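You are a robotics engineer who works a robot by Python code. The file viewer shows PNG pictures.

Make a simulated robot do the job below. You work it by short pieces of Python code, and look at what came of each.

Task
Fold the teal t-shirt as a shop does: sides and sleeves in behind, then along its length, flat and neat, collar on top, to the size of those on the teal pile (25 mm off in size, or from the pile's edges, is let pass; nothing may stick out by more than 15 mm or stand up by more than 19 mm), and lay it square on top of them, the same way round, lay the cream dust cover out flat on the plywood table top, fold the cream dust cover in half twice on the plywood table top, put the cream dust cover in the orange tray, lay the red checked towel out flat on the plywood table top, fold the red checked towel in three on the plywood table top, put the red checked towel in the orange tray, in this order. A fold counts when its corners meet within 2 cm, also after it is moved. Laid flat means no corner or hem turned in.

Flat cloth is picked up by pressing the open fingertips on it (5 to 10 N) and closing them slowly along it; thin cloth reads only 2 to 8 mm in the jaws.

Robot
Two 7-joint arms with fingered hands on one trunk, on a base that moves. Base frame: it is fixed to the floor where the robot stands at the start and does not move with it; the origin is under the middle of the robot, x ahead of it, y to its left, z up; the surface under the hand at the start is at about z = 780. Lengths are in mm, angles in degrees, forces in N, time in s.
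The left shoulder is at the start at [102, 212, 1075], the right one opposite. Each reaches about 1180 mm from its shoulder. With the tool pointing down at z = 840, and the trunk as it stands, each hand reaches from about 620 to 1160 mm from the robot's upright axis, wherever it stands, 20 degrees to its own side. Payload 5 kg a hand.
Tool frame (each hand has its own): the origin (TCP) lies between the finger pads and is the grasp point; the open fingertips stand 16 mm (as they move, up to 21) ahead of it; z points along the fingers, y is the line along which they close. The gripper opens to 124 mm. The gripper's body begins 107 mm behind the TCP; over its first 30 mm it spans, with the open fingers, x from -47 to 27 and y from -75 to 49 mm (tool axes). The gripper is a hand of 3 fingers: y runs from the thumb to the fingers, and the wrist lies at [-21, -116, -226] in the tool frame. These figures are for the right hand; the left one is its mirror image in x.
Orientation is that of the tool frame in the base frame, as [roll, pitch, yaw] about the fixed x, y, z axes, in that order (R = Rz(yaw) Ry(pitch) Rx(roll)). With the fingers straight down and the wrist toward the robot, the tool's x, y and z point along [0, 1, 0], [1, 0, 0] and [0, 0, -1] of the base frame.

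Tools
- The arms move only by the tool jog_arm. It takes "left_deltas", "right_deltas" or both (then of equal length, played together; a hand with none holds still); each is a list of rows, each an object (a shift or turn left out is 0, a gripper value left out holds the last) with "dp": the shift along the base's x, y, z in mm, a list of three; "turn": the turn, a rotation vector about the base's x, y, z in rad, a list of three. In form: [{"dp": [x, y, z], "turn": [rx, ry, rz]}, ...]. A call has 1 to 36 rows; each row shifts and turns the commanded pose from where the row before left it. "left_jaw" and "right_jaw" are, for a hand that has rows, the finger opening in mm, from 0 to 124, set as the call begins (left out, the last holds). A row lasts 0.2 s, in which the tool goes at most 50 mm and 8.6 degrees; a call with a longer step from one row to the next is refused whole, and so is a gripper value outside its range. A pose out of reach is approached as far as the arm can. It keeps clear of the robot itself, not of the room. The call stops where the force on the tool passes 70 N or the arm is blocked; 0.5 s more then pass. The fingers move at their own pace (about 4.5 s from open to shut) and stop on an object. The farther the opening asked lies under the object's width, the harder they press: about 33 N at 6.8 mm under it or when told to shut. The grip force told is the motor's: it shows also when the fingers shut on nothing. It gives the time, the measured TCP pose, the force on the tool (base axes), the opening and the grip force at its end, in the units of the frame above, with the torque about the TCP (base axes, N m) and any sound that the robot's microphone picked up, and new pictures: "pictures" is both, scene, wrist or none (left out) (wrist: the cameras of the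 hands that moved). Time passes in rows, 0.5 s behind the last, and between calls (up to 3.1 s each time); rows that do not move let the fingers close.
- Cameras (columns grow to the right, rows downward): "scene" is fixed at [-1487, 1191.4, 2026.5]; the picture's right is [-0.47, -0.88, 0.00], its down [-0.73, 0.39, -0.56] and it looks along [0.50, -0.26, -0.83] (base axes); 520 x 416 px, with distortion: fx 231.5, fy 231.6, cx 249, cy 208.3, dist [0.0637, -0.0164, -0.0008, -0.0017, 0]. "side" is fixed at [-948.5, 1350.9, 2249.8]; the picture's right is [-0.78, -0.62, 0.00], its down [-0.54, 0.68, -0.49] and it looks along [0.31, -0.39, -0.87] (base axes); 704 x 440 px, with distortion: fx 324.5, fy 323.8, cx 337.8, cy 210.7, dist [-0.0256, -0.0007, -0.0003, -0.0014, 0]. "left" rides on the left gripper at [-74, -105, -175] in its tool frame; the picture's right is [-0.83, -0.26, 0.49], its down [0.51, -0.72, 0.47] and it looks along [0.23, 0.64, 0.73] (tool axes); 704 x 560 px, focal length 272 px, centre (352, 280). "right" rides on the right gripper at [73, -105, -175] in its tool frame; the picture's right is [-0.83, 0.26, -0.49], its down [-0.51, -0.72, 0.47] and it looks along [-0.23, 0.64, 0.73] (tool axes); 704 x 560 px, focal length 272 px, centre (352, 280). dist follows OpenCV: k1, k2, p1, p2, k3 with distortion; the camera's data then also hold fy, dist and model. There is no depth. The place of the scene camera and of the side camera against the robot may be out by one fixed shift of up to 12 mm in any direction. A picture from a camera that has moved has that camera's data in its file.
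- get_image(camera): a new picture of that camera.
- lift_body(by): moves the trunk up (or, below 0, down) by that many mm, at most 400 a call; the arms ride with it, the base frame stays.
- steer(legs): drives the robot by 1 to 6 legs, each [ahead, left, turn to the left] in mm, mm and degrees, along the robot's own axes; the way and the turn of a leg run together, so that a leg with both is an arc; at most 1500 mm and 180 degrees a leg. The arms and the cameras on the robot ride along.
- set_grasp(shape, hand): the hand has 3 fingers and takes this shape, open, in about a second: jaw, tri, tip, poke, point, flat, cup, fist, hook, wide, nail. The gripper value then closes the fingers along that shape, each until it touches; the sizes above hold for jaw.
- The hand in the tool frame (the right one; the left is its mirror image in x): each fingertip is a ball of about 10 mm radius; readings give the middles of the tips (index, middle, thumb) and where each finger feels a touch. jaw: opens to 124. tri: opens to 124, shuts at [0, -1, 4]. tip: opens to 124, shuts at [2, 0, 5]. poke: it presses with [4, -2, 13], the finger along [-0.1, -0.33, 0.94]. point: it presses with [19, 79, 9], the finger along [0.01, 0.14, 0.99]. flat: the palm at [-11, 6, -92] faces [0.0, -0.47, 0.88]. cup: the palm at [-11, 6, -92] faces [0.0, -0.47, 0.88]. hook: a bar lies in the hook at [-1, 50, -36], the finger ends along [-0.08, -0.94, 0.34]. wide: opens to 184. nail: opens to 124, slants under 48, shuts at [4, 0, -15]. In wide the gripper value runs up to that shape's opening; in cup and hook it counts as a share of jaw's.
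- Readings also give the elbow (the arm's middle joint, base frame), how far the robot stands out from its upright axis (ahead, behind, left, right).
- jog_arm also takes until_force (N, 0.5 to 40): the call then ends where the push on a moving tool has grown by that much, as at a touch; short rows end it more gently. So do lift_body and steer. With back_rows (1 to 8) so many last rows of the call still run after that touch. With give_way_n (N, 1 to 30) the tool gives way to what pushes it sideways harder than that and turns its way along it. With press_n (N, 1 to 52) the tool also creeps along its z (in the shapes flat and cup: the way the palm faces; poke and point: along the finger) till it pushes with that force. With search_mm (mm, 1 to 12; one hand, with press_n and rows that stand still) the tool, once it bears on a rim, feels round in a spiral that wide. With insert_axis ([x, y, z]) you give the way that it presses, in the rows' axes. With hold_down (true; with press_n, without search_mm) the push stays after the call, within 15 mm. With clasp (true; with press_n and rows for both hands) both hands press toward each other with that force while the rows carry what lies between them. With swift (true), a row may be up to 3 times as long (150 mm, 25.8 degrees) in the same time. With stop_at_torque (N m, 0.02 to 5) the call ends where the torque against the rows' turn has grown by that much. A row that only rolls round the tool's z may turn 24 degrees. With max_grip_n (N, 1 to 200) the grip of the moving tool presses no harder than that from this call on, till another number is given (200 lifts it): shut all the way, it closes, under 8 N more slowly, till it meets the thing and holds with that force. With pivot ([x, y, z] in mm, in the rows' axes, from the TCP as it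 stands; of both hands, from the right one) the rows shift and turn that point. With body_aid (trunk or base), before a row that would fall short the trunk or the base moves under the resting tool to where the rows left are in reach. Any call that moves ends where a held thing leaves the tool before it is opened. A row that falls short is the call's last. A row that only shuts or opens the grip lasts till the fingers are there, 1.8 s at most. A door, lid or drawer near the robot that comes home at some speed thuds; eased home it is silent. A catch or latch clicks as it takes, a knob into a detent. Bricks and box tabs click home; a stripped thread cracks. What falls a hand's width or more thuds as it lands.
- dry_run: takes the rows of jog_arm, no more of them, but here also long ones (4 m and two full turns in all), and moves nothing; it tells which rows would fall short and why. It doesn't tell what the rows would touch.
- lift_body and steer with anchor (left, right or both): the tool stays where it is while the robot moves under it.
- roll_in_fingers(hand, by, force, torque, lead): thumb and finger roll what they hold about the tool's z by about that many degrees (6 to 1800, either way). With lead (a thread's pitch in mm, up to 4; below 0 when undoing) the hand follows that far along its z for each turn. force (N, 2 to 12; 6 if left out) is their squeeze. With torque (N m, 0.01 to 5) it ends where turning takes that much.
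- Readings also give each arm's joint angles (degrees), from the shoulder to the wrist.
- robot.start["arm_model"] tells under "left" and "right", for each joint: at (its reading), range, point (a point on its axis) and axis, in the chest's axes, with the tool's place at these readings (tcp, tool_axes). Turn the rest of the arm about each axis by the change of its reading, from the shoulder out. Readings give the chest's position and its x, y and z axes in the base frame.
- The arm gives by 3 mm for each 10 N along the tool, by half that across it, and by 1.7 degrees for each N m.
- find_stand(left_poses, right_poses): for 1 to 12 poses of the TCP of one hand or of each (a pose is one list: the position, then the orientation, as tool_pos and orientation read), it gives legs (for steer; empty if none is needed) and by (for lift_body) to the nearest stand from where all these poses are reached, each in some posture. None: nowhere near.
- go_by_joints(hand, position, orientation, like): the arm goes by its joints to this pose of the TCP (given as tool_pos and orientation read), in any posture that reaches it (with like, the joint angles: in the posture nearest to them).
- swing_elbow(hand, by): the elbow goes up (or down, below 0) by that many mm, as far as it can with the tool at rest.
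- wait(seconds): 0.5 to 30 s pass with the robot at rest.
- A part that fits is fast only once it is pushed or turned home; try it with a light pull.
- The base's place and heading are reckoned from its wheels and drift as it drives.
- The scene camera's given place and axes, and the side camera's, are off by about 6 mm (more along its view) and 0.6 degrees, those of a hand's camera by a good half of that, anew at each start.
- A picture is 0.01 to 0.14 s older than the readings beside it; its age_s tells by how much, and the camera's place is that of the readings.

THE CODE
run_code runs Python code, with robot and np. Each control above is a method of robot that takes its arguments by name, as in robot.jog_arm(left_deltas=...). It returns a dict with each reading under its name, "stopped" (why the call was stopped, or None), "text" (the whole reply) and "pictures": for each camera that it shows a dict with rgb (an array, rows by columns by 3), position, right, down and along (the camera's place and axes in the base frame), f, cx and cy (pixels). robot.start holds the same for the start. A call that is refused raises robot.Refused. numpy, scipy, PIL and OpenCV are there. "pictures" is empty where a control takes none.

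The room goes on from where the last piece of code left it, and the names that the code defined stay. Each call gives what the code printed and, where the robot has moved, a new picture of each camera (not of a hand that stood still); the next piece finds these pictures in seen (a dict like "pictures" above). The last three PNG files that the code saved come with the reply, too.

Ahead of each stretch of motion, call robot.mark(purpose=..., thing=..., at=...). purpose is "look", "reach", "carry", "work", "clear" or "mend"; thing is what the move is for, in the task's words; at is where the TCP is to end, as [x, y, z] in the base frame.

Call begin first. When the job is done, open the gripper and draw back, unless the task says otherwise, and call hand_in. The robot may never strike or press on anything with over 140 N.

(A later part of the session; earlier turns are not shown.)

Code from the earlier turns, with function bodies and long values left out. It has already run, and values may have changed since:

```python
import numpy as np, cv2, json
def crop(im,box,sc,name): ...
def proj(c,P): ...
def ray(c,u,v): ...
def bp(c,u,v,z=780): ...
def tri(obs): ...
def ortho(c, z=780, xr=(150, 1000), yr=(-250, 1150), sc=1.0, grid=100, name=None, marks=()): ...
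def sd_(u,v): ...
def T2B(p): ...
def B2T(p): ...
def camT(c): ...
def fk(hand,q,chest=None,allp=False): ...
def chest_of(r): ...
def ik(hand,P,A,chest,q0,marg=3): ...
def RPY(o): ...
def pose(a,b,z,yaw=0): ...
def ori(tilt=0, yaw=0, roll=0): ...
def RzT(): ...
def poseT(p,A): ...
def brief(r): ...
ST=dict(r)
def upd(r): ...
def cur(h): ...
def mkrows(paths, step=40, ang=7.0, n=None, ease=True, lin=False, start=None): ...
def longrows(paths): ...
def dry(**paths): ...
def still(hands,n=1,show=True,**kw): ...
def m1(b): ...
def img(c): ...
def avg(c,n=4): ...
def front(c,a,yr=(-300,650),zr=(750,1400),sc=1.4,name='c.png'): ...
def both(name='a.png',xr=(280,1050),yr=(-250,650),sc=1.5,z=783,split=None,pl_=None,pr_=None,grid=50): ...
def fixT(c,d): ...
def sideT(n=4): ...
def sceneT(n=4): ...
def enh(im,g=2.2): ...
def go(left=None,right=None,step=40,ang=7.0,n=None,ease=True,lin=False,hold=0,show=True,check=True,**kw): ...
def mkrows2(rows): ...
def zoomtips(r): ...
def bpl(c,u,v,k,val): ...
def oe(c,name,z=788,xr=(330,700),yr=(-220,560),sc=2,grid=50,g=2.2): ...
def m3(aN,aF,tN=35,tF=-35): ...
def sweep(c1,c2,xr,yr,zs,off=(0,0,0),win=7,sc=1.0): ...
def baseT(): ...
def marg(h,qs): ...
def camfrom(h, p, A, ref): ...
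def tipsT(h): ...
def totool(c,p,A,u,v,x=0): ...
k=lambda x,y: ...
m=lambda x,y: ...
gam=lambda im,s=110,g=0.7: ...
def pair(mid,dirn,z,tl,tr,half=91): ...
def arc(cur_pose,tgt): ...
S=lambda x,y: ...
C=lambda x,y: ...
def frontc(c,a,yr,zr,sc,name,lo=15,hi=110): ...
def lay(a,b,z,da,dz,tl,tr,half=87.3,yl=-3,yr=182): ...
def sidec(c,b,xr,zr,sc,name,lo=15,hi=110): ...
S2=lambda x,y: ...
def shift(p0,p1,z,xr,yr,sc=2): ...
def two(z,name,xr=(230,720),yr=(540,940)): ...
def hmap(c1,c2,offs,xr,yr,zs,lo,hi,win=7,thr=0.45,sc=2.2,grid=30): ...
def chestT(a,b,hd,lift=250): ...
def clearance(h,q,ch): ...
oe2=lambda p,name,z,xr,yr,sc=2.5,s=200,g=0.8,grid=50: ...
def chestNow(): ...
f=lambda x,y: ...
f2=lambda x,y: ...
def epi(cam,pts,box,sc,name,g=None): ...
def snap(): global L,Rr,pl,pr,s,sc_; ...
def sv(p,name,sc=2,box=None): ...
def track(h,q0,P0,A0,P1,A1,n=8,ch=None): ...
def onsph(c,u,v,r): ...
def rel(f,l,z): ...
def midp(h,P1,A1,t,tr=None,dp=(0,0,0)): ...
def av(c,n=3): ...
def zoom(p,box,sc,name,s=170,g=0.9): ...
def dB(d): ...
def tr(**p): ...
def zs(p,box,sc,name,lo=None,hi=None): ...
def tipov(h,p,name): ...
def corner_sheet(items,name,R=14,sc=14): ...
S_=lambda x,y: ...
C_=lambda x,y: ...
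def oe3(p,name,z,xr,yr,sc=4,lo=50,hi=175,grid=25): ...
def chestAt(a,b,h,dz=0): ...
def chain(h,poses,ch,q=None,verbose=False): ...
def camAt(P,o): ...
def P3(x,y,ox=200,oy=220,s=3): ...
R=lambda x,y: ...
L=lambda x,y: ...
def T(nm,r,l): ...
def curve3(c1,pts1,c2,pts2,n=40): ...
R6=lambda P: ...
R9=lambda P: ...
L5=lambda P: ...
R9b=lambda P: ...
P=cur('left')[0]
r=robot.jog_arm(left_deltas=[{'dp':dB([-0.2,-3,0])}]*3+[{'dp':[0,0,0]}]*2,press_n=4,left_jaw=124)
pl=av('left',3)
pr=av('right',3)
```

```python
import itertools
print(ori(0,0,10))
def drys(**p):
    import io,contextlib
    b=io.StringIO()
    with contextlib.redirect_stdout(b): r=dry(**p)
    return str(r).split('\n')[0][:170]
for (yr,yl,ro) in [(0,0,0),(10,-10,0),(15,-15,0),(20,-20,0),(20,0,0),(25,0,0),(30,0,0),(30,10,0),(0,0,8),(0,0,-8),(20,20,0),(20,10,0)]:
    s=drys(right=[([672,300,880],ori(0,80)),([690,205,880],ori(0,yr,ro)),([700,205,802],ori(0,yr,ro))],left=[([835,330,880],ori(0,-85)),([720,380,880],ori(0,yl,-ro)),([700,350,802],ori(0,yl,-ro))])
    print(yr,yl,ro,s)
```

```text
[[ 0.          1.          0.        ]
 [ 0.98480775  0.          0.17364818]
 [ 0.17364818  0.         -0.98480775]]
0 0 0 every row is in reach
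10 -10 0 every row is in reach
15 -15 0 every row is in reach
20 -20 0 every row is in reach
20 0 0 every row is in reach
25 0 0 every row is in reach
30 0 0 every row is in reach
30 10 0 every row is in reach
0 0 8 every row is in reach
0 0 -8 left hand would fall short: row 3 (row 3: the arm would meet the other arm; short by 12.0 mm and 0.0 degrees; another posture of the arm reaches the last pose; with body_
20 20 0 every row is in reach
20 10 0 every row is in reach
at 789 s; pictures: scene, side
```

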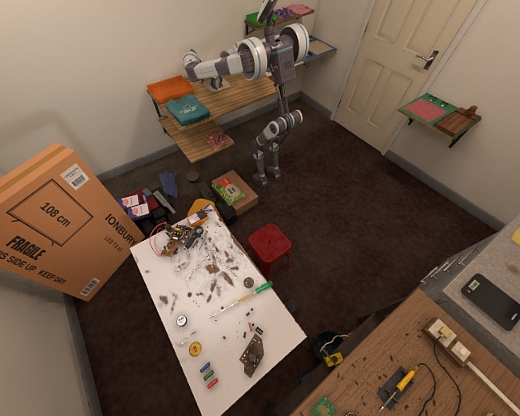

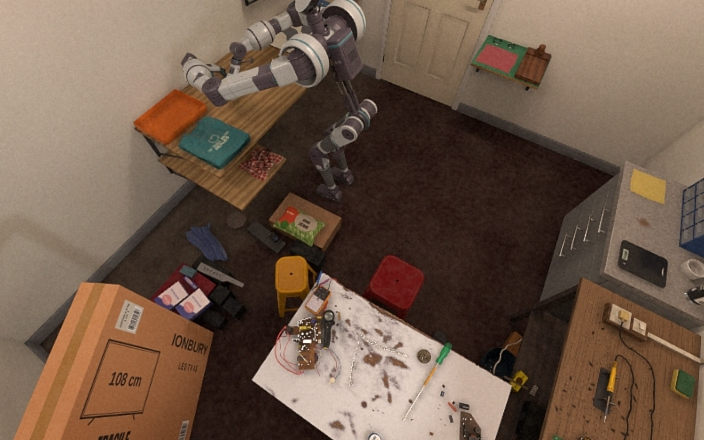

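```python
import inspect
print(baseT())
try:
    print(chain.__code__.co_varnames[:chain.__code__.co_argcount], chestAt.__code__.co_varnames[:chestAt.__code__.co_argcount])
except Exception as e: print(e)
def traj(b,yaw,tl=10):
    return [(np.array([850,b,1030.]),ori(tl,yaw)),(np.array([935,b,935.]),ori(tl+10,yaw)),(np.array([790,b,850.]),ori(tl,yaw)),(np.array([800,b,800.]),ori(0,yaw))]
for st in [(18,144,0),(40,160,10),(40,160,20),(53,170,30),(53,187,51)]:
    ch=chestAt(*st,180)
    for h,b,ys in (('right',610,(10,25,40)),('left',755,(-20,0,25))):
        for y in ys:
            try: print(st,h,y,chain(h,traj(b,y),ch))
            except Exception as e: print(st,h,y,'ERR',e)
```

```text
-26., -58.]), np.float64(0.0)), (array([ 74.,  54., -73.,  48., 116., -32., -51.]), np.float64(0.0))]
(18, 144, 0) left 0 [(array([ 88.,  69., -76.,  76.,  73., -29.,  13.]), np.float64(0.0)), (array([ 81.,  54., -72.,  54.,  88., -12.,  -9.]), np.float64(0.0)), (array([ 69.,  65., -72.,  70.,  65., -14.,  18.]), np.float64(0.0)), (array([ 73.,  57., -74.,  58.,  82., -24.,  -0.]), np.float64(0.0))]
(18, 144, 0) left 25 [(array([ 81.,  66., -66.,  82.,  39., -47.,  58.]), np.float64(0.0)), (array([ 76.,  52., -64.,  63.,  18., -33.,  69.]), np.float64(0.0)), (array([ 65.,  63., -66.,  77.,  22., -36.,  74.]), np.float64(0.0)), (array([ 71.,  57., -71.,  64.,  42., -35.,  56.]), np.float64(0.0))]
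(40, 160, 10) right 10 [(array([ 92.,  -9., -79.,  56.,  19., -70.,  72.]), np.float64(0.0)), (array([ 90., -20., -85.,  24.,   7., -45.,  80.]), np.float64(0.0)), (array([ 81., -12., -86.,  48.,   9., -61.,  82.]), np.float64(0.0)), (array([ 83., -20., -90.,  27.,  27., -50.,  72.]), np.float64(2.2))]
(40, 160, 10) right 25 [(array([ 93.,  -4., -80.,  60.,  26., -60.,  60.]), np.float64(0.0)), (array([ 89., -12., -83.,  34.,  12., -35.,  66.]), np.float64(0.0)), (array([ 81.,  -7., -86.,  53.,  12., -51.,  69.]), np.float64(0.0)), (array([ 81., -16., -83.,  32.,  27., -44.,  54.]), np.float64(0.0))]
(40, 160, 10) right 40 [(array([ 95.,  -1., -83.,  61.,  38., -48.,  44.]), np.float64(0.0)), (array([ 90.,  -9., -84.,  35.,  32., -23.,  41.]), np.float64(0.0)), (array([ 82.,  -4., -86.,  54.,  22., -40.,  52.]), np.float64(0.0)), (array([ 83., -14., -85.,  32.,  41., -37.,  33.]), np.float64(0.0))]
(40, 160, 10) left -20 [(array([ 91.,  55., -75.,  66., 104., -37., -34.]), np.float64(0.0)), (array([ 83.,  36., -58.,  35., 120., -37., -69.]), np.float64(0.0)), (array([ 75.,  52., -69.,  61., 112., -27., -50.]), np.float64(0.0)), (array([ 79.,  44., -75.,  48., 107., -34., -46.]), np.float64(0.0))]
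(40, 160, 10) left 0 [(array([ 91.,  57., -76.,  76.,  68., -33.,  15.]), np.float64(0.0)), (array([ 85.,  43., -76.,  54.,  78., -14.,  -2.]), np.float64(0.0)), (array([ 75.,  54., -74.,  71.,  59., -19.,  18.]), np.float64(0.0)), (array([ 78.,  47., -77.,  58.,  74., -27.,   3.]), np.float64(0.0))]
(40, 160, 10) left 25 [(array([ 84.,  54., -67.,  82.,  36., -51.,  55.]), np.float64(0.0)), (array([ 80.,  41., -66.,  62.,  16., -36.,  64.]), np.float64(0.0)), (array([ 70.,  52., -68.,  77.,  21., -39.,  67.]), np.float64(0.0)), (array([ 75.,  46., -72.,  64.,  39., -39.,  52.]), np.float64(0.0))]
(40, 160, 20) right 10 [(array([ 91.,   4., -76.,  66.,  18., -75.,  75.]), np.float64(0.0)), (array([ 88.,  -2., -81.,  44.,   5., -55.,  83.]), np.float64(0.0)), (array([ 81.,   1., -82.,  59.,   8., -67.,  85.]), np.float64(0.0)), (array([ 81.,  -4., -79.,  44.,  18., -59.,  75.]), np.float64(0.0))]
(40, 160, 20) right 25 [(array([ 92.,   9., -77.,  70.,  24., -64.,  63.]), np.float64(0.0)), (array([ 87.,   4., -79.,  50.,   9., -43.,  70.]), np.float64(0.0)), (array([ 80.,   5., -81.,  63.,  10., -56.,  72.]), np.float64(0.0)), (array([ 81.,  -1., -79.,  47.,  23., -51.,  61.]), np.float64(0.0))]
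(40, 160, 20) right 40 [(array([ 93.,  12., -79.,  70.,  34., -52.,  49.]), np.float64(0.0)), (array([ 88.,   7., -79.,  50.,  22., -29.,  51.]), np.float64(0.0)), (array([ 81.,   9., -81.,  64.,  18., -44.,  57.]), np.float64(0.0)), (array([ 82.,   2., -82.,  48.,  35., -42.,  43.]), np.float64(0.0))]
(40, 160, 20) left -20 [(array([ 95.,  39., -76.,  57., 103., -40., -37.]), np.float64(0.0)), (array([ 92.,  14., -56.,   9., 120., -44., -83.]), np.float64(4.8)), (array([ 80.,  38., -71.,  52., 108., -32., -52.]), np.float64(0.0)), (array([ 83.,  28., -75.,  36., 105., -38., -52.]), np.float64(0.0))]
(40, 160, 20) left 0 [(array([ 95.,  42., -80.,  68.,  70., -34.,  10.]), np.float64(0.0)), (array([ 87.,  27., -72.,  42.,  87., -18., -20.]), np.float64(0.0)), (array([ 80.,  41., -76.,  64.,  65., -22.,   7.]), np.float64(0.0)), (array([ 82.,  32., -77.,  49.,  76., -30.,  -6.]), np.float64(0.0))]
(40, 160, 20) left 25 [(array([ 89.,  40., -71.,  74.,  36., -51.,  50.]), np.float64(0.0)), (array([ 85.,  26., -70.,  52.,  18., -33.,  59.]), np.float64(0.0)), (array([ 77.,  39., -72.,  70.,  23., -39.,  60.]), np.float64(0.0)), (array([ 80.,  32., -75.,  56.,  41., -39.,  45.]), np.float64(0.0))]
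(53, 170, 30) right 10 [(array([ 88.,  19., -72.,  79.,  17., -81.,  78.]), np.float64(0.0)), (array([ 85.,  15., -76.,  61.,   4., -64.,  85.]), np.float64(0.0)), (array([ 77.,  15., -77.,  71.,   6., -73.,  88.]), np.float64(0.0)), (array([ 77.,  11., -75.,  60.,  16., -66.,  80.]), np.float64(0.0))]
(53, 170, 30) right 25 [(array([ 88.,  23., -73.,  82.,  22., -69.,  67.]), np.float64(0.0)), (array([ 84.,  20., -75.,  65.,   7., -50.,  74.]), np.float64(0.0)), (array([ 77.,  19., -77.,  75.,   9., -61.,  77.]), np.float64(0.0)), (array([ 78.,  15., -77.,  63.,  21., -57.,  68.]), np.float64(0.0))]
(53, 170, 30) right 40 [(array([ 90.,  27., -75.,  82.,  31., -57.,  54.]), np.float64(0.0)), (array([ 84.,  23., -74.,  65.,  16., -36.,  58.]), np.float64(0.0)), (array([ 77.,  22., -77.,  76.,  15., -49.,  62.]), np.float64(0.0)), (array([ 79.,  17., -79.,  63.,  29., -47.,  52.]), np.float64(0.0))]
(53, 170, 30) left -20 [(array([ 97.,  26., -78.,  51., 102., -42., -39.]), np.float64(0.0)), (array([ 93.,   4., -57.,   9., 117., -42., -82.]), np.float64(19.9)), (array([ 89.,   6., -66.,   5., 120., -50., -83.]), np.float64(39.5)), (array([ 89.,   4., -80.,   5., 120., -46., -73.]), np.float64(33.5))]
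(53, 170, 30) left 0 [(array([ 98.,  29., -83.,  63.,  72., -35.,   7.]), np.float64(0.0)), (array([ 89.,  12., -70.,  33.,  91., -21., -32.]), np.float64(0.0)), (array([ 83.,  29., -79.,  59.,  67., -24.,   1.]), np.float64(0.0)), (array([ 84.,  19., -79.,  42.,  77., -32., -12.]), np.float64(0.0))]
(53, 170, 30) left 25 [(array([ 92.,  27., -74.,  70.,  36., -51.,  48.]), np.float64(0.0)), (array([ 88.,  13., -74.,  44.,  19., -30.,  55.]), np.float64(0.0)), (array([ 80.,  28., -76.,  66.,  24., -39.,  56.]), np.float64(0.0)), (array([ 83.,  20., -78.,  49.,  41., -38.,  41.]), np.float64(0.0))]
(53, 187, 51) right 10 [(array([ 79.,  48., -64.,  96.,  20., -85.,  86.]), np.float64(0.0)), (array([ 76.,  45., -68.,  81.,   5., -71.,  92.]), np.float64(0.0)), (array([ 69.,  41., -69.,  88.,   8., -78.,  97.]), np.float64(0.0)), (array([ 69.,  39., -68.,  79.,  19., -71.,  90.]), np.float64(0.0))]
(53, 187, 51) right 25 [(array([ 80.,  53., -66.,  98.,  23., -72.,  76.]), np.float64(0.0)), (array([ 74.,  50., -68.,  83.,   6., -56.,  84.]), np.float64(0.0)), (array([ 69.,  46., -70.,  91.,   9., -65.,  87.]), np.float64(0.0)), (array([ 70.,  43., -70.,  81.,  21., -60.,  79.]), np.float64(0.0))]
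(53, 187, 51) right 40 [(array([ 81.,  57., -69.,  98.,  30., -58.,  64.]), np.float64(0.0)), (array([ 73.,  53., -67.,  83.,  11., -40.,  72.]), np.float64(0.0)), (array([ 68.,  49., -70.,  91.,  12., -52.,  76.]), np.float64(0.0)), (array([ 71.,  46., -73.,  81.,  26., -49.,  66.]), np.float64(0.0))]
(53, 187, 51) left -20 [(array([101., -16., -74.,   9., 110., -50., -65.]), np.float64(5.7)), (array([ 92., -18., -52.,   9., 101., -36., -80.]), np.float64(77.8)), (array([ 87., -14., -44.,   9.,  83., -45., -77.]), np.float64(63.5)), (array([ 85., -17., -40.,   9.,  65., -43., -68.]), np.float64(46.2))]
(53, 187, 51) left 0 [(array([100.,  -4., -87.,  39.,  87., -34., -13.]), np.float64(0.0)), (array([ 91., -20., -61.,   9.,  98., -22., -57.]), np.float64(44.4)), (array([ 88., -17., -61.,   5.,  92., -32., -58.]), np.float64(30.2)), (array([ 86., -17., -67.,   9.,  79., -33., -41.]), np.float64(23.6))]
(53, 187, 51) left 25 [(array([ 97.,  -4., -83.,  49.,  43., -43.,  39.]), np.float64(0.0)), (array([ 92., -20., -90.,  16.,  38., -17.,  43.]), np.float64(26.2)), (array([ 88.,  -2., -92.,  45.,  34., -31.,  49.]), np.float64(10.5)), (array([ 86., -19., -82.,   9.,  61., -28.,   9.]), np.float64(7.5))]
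at 789 s; pictures: none, as the robot has not moved
```

```python
robot.mark(purpose='reach',thing='cream dust cover',at=list(T2B([700,355,885])))
PL=cur('left')[0]; PR=cur('right')[0]
go(right=[([PR[0],PR[1],835],ori(0,90))],left=[([PL[0],PL[1],835],ori(0,-95))],step=14,right_jaw=24,left_jaw=124)
go(right=[([668,260,880],ori(0,62)),([690,205,885],ori(0,25))],left=[([790,360,885],ori(0,-55)),([705,362,885],ori(0,-5))],step=22,right_jaw=38,left_jaw=38)
pl=av('left',4); pr=av('right',4)
cr=camT(pr); cl=camT(pl)
oe3(pr,'o1.png',790,(600,900),(130,430),sc=3,lo=50,hi=175)
oe3(pl,'o2.png',790,(600,900),(130,430),sc=3,lo=40,hi=160)
```

```text
stopped: None | t 791.5
left T [835.3 313.1 833.3] ori [-179.4, -0.4, 1.4] F [0.4, 0.6, 0.0] open 116.7 grip 0.1 q [94.5, 35.9, -76.4, 66.7, 108.8, -70.5, -73.6] elb [ 467.  609. 1116.]
right T [671.6 312.4 832.7] ori [180.0, 0.1, -173.6] F [0.5, -0.2, 0.2] open 25.2 grip 0.2 q [97.8, 21.5, -90.0, 91.9, 87.6, -49.4, -24.7] elb [ 521. -207. 1114.]
stopped: None | t 795.4
left T [705.8 361.2 885.2] ori [179.8, 0.4, 91.1] F [0.4, 0.3, 0.1] open 37.2 grip 0.0 q [92.7, 59.8, -81.3, 119.1, 42.1, -65.0, 62.4] elb [ 334.  753. 1153.]
right T [690.5 204.9 884.5] ori [-180.0, 0.0, 121.4] F [0.4, -0.1, 0.4] open 39.3 grip 0.1 q [97.0, 32.6, -86.5, 113.2, 41.0, -69.9, 60.9] elb [ 486. -293. 1120.]
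at 795 s; pictures: scene, right, left, side, o1.png, o2.png
```

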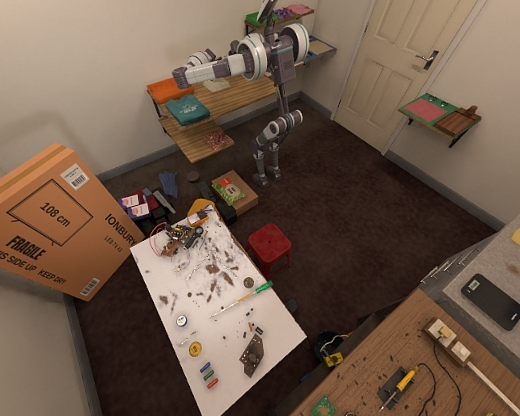

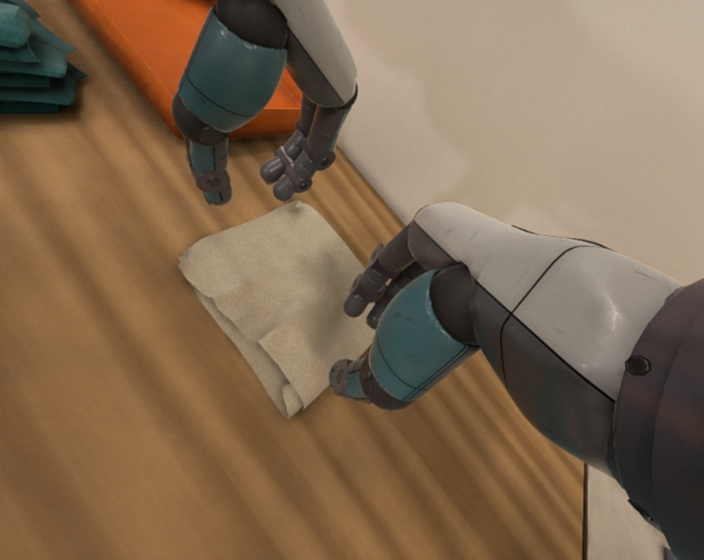

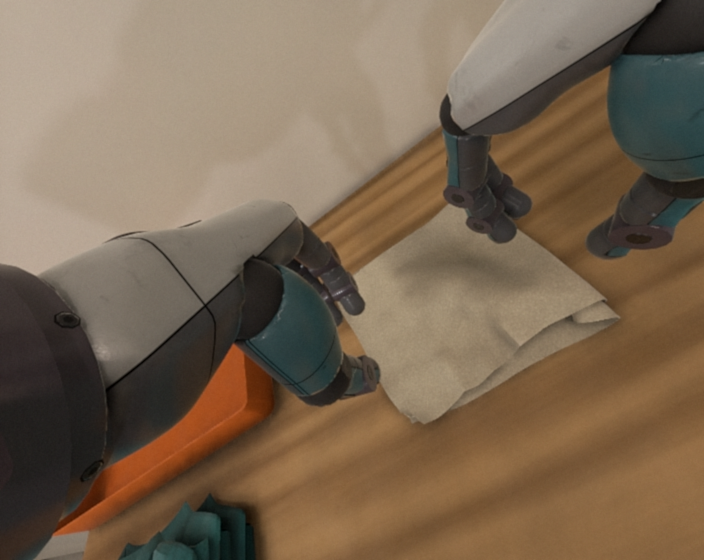

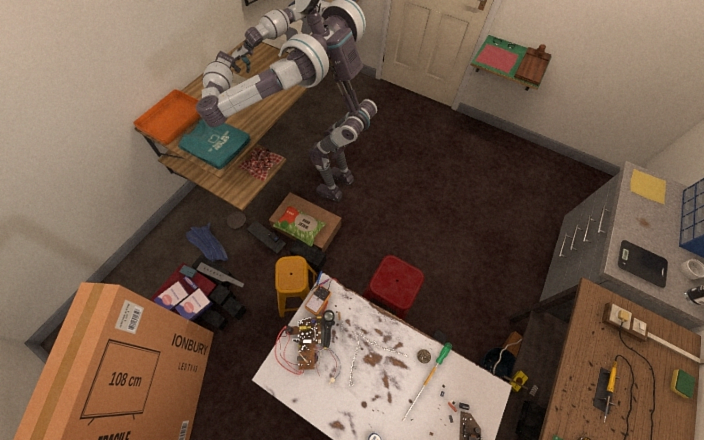

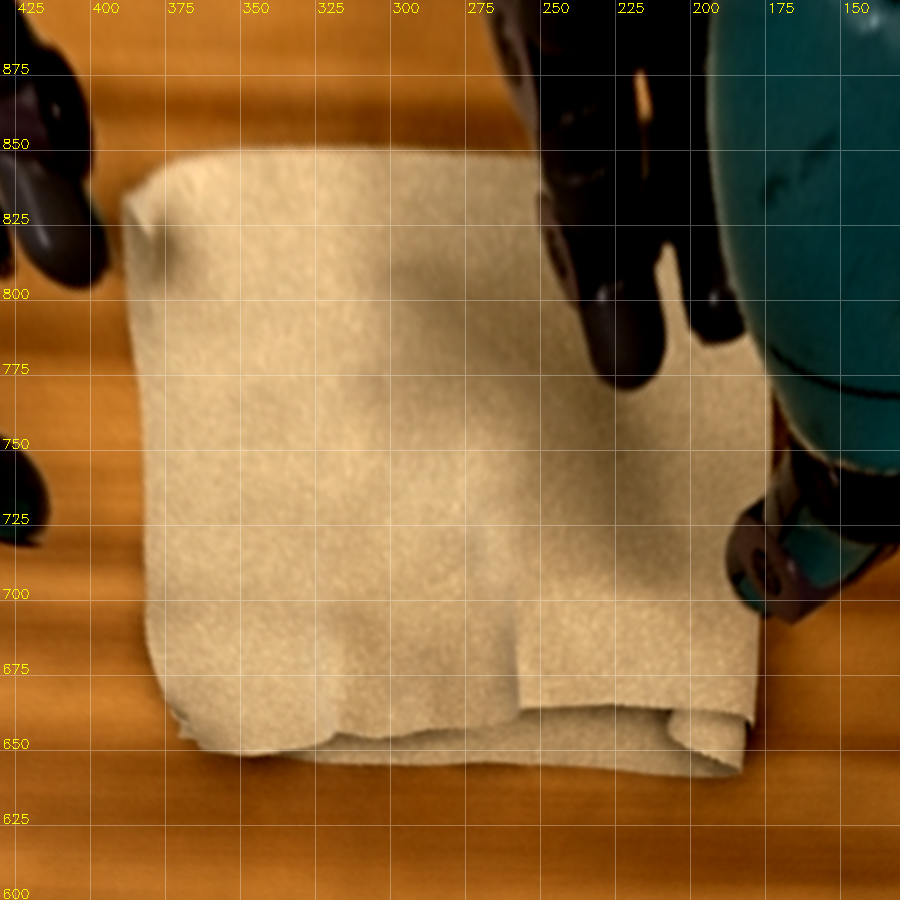

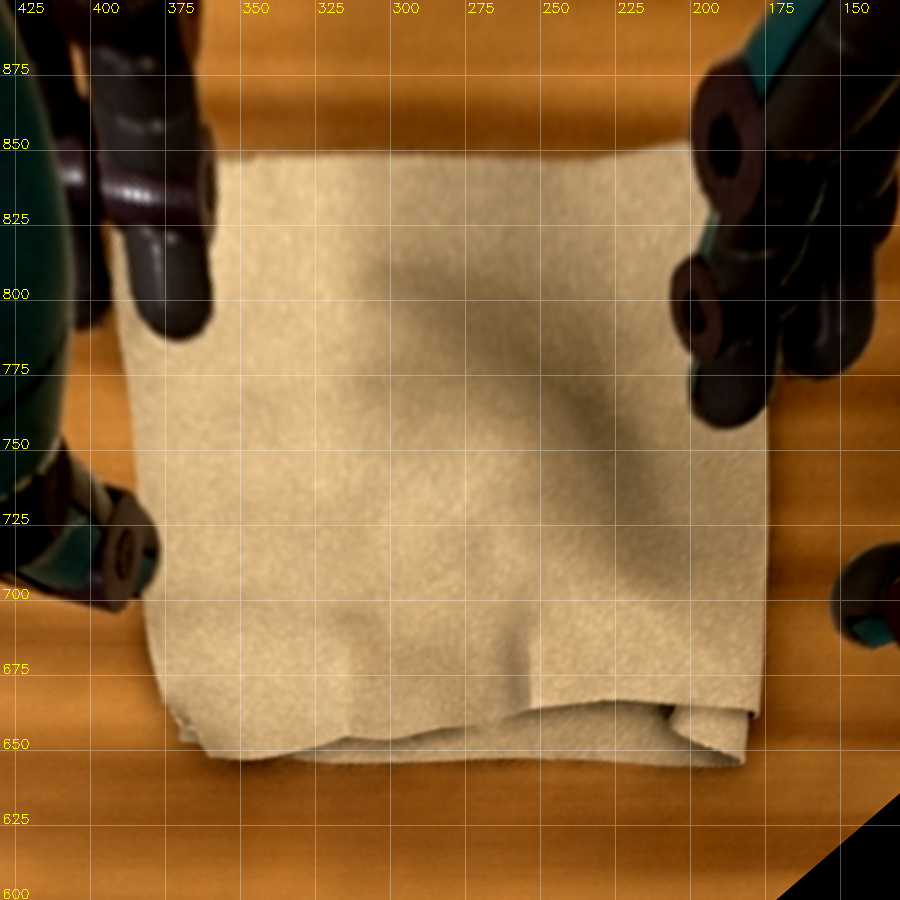

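```python
pl=av('left',8); pr=av('right',8)
zs(pl,(385,375,475,440),13,'z.png',60,175)
zs(pr,(165,225,235,305),13,'z1.png',60,175)
zs(pr,(265,180,335,240),13,'z2.png',60,175)
```

```text
at 795 s; pictures: z.png, z1.png, z2.png
```

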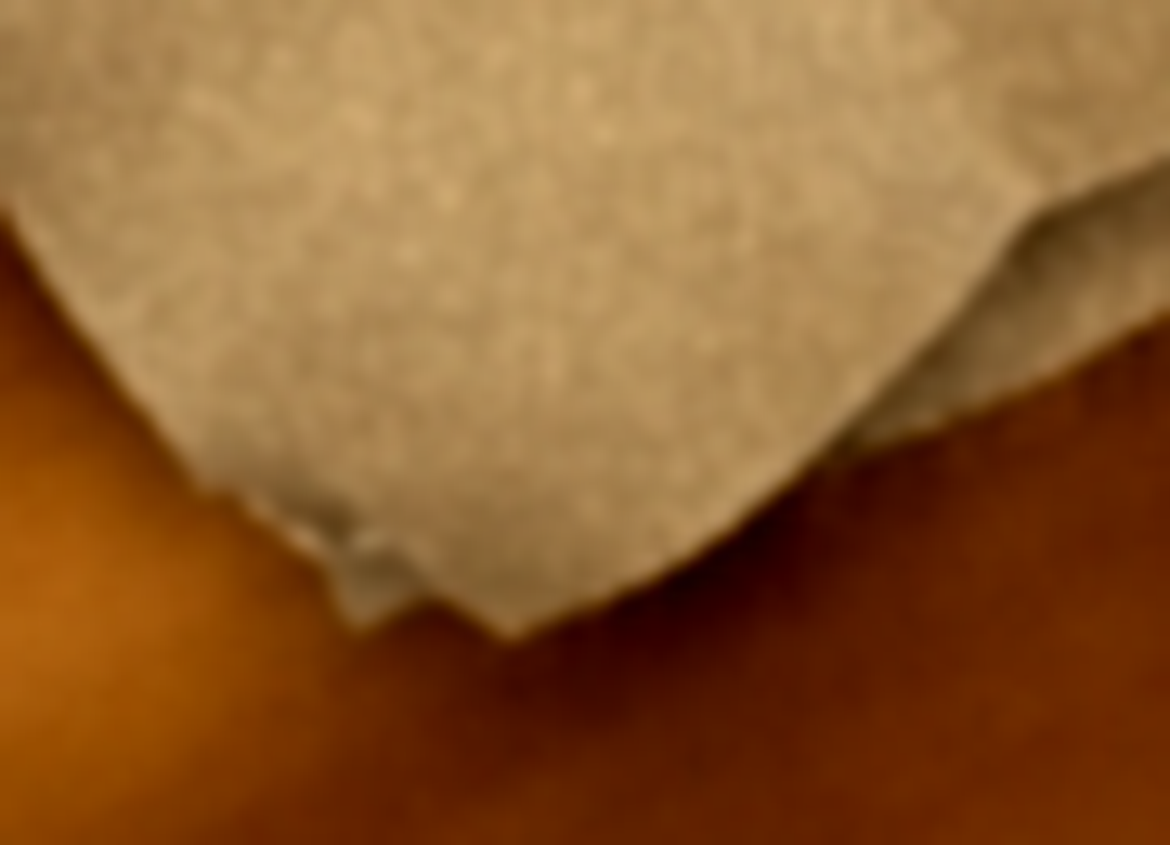

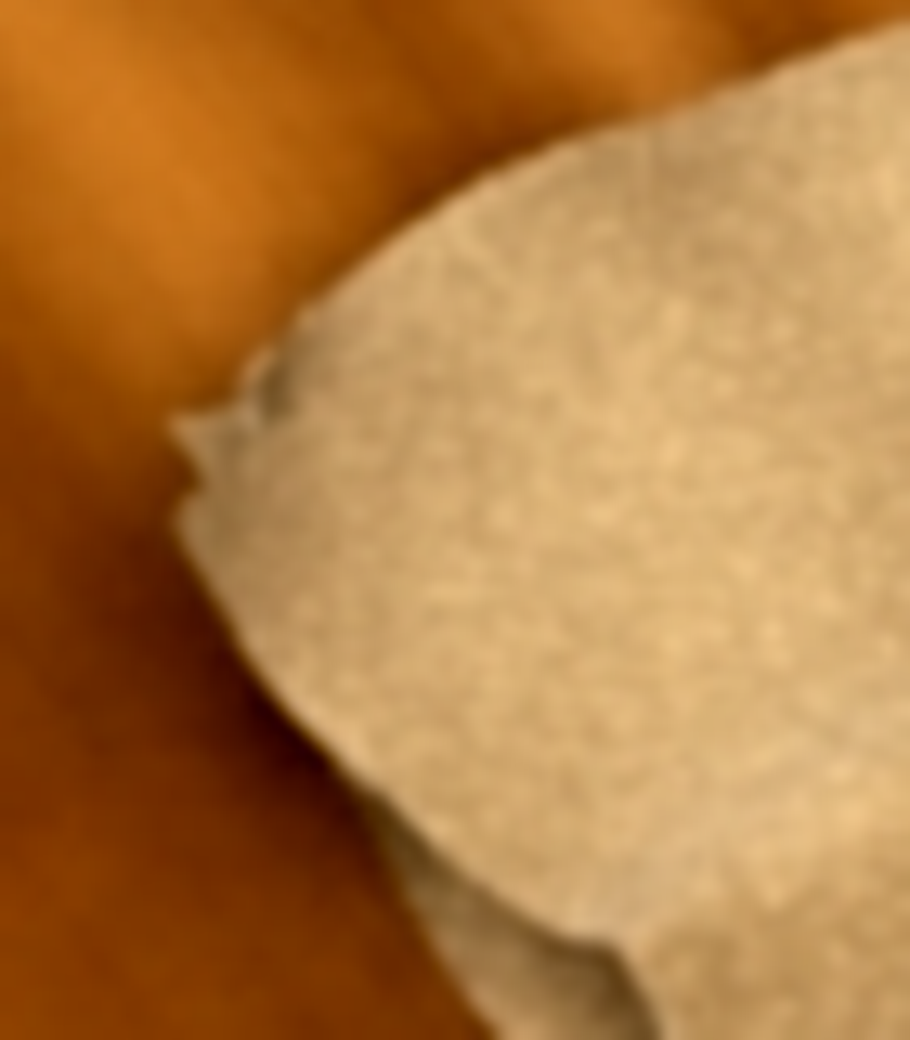

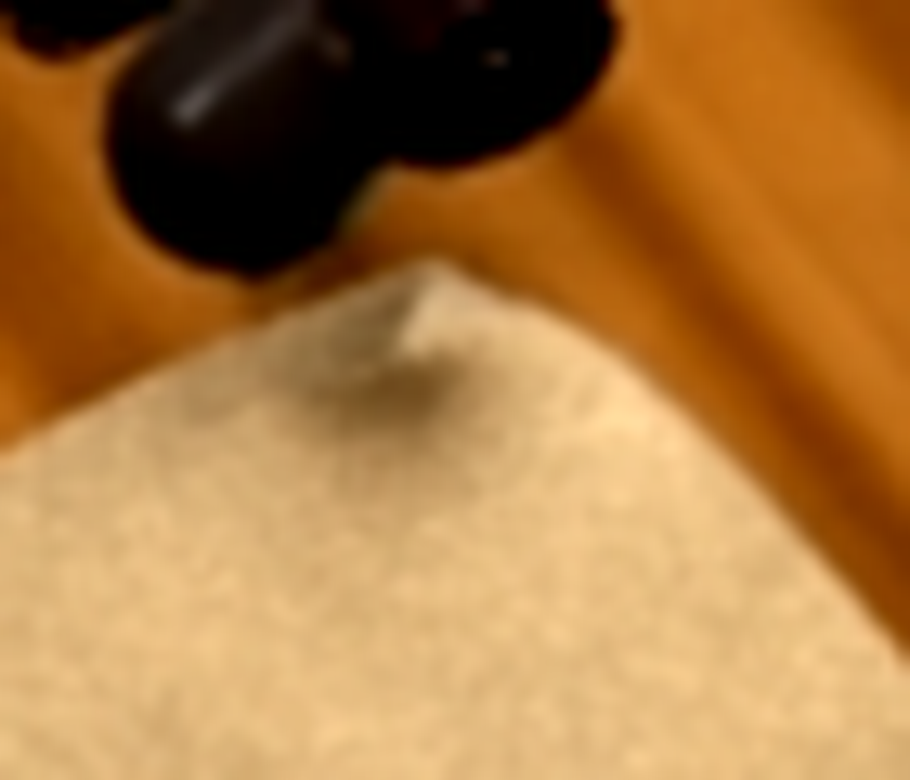

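```python
cr=camT(pr); cl=camT(pl)
Lz=lambda x,y:(385+x/13-2,375+y/13); Rz_=lambda x,y:(165+x/13,225+y/13)
pts={}
for nm,l,r in [('RB',(512,640),(178,522)),('Lt',(358,632),(170,420)),('RT',(335,565),(245,410)),('Lb',(205,490),(300,315))]:
    p,e=tri([(cl,*Lz(*l)),(cr,*Rz_(*r))]); print(nm,p.round(1),np.round(e,1).tolist(),'| plane',bp(cl,*Lz(*l),786).round(1),bp(cr,*Rz_(*r),786).round(1))
    pts[nm]=bp(cl,*Lz(*l),{'RB':790,'Lt':786,'RT':790,'Lb':784}[nm])
for a_,b_ in itertools.combinations(pts,2): print(a_,b_,np.linalg.norm(pts[a_]-pts[b_]).round(1))
print(bp(cr,265+432/13,180+258/13,792))
```

```text
RB [647.9 360.1 794.3] [[-0.1, -1.3], [-1.3, 0.1]] | plane [648.6 362.4 786. ] [651.6 363.8 786. ]
Lt [654.3 371.5 787.5] [[-0.1, -1.2], [-1.2, 0.1]] | plane [653.8 372.3 786. ] [655.7 371.9 786. ]
RT [659.6 371.4 785.3] [[-0.1, -1.5], [-1.5, 0.1]] | plane [658.2 371.7 786. ] [660.6 370.5 786. ]
Lb [668.9 379.  782.2] [[-0.1, -1.2], [-1.2, 0.1]] | plane [666.9 378.3 786. ] [668.5 376.5 786. ]
RB Lt 12.9
RB RT 13.2
RB Lb 26.9
Lt RT 5.6
Lt Lb 15.3
RT Lb 14.4
[831.98158793 387.17393286 792.        ]
at 795 s; pictures: none, as the robot has not moved
```

```python
robot.mark(purpose='work',thing='cream dust cover',at=list(T2B([810,354,802])))
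go(right=[([682,250,870],ori(10,25)),([675,280,830],ori(14,25)),([675,280,809],ori(14,25))],left=[([770,365,875],ori(0,-18)),([810,354,835],ori(0,-25)),([810,354,808],ori(0,-25))],step=16,right_jaw=38,left_jaw=14)
print(tipsT('right'),tipsT('left'))
pl=av('left',3); pr=av('right',3)
oe3(pr,'o1.png',787,(600,800),(170,400),sc=4,lo=50,hi=175)
oe3(pl,'o2.png',787,(600,900),(170,430),sc=3,lo=40,hi=160)
```

```text
stopped: None | t 798.2
left T [809.7 353.6 807.7] ori [-179.9, 0.0, 71.4] F [-0.3, 0.9, 0.7] open 13.5 grip 0.0 q [92.9, 50.8, -85.2, 95.7, 56.7, -44.9, 29.4] elb [ 388.  706. 1130.]
right T [674.8 280.1 809.4] ori [166.2, -0.2, 121.0] F [0.9, 0.4, -0.1] open 39.3 grip 0.1 q [86.9, 26.5, -90.8, 111.8, 12.9, -66.4, 73.6] elb [ 474. -246. 1041.]
[[696.5 300.1 811.4]
 [708.3 278.  812.1]
 [648.9 268.1 798.3]] [[821.5 339.8 803. ]
 [831.9 359.8 803.1]
 [793.  361.  803.2]]
at 798 s; pictures: scene, right, left, side, o1.png, o2.png
```

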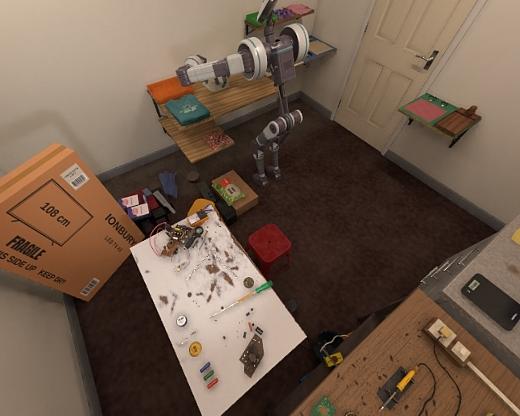

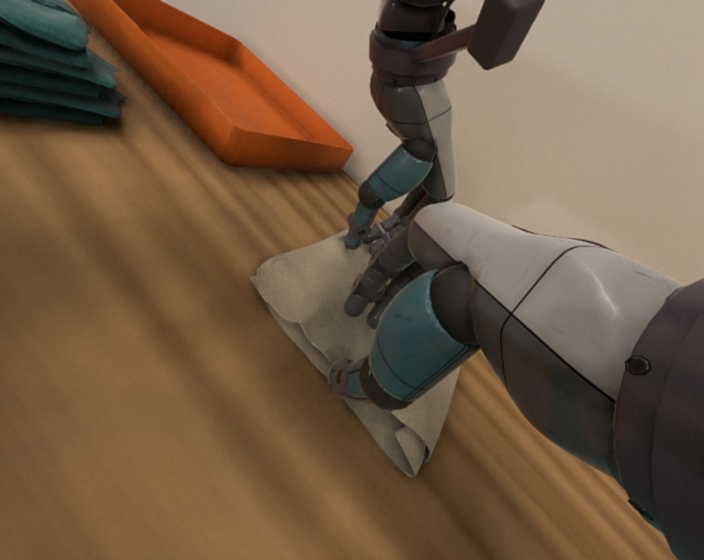

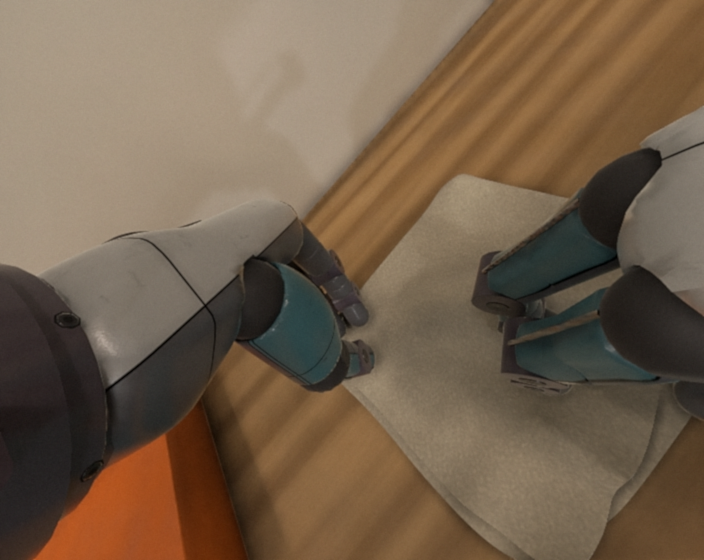

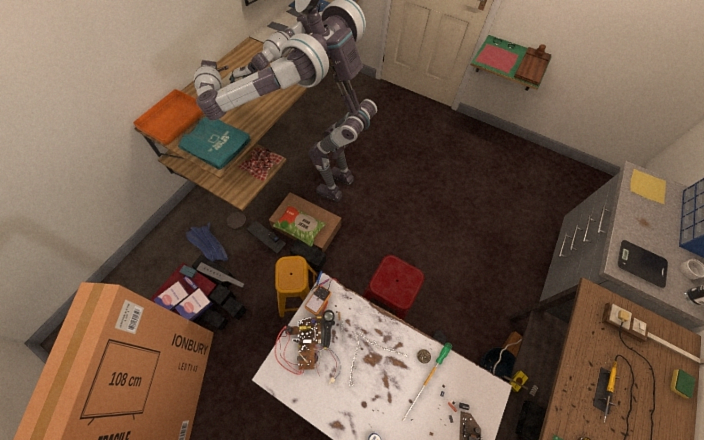

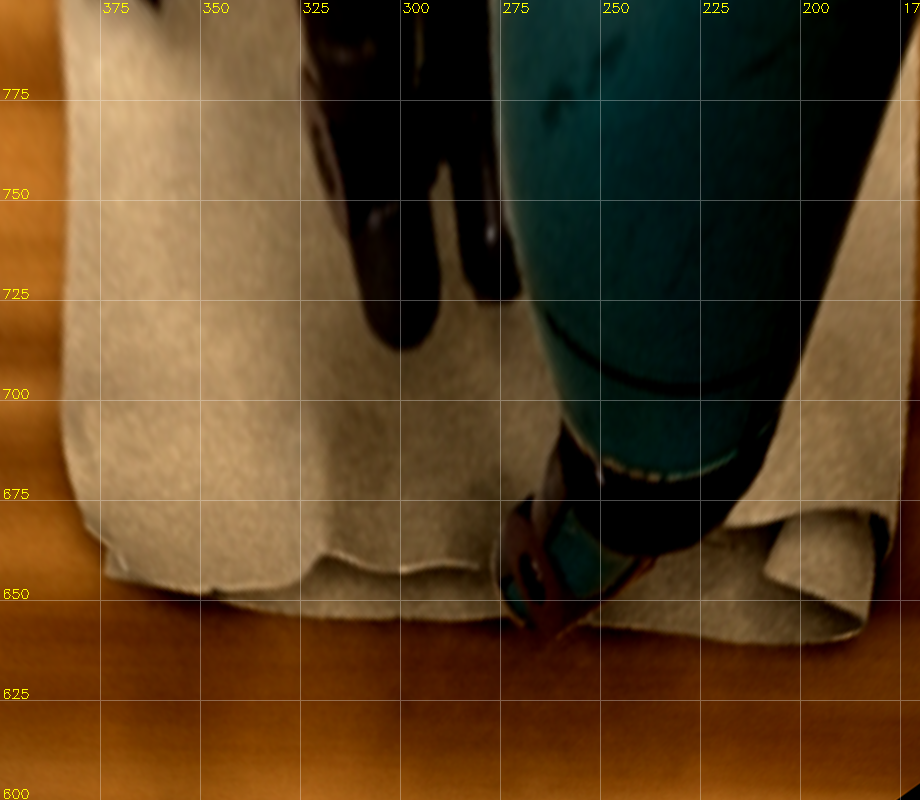

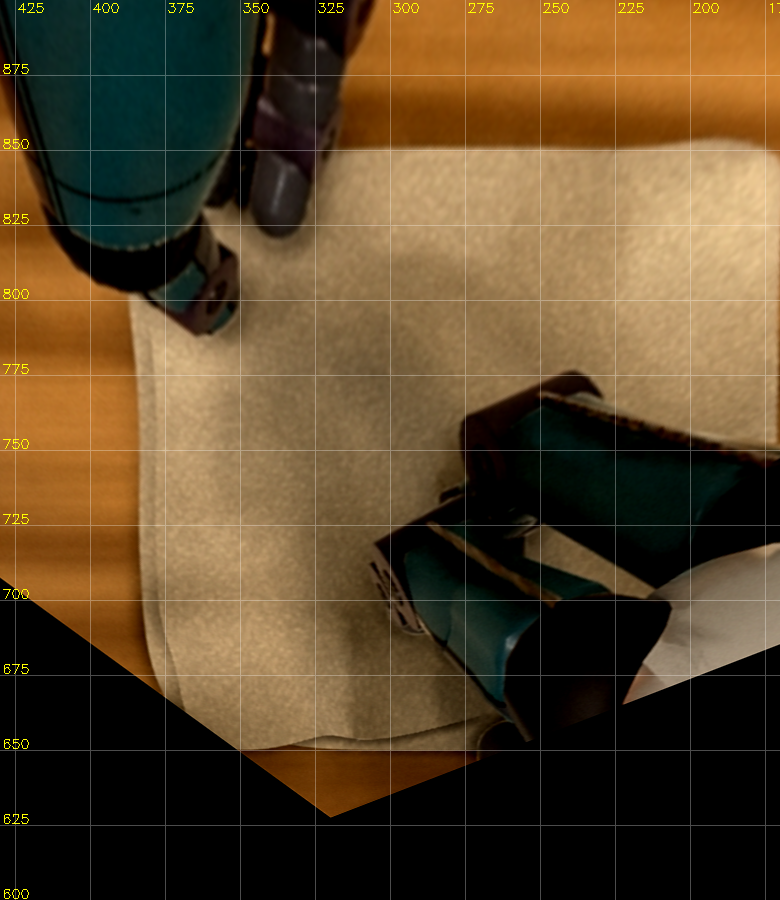

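```python
still(['right'],5,press_n=5,right_jaw=38,hold_down=True)
go(left=[([808,354,801.5],ori(0,-25))],n=2,show=False)
still(['left'],3,press_n=2.2,left_jaw=14)
pr0=av('right',4)
r=robot.jog_arm(left_deltas=[{'dp':dB([2.2,0.9,0])}]*5,press_n=2.2,left_jaw=14); upd(r); brief(r)
pl=av('left',4); pr=av('right',6)
zs(pr0,(235,240,335,340),9,'z.png',60,175)
zs(pr,(235,240,335,340),9,'z1.png',60,175)
oe3(pl,'o2.png',787,(600,900),(170,430),sc=3,lo=40,hi=160)
```

```text
stopped: None | t 799.5
left T [809.2 353.3 808.1] ori [-179.9, 0.0, 71.3] F [-0.1, 0.9, 0.3] open 14.1 grip 0.1 q [92.9, 50.8, -85.2, 95.7, 56.7, -44.9, 29.5] elb [ 388.  706. 1130.]
right T [675.9 280.3 804.3] ori [166.4, -0.2, 121.0] F [-0.5, -1.2, 6.1] open 39.6 grip 0.0 q [86.5, 26.3, -90.7, 111.1, 12.8, -65.9, 73.4] elb [ 473. -245. 1038.]
stopped: None | t 801.5
left T [807.7 354.  799.8] ori [-179.9, 0.0, 71.3] F [0.1, 0.8, 0.9] open 14.1 grip 0.0 q [92.2, 50.7, -85.2, 95.4, 56.1, -44.3, 29.6] elb [ 387.  706. 1126.]
right T [676.  280.2 804.3] ori [166.4, -0.2, 121.0] F [0.0, -0.2, 4.8] open 38.7 grip 0.0 q [86.5, 26.3, -90.7, 111.1, 12.8, -65.9, 73.3] elb [ 473. -245. 1037.]
stopped: None | t 803.0
left T [818.9 358.6 799.4] ori [-179.9, 0.0, 71.3] F [-0.7, 0.3, 1.5] open 13.8 grip 0.0 q [92.4, 50.1, -85.0, 93.4, 57.6, -43.9, 27.6] elb [ 391.  701. 1126.]
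right T [676.1 280.3 804.2] ori [166.4, -0.2, 121.0] F [0.4, 0.2, 4.3] open 39.6 grip 0.1 q [86.5, 26.3, -90.7, 111.1, 12.8, -65.9, 73.4] elb [ 473. -245. 1037.]
at 803 s; pictures: scene, right, left, side, z.png, z1.png, o2.png
```

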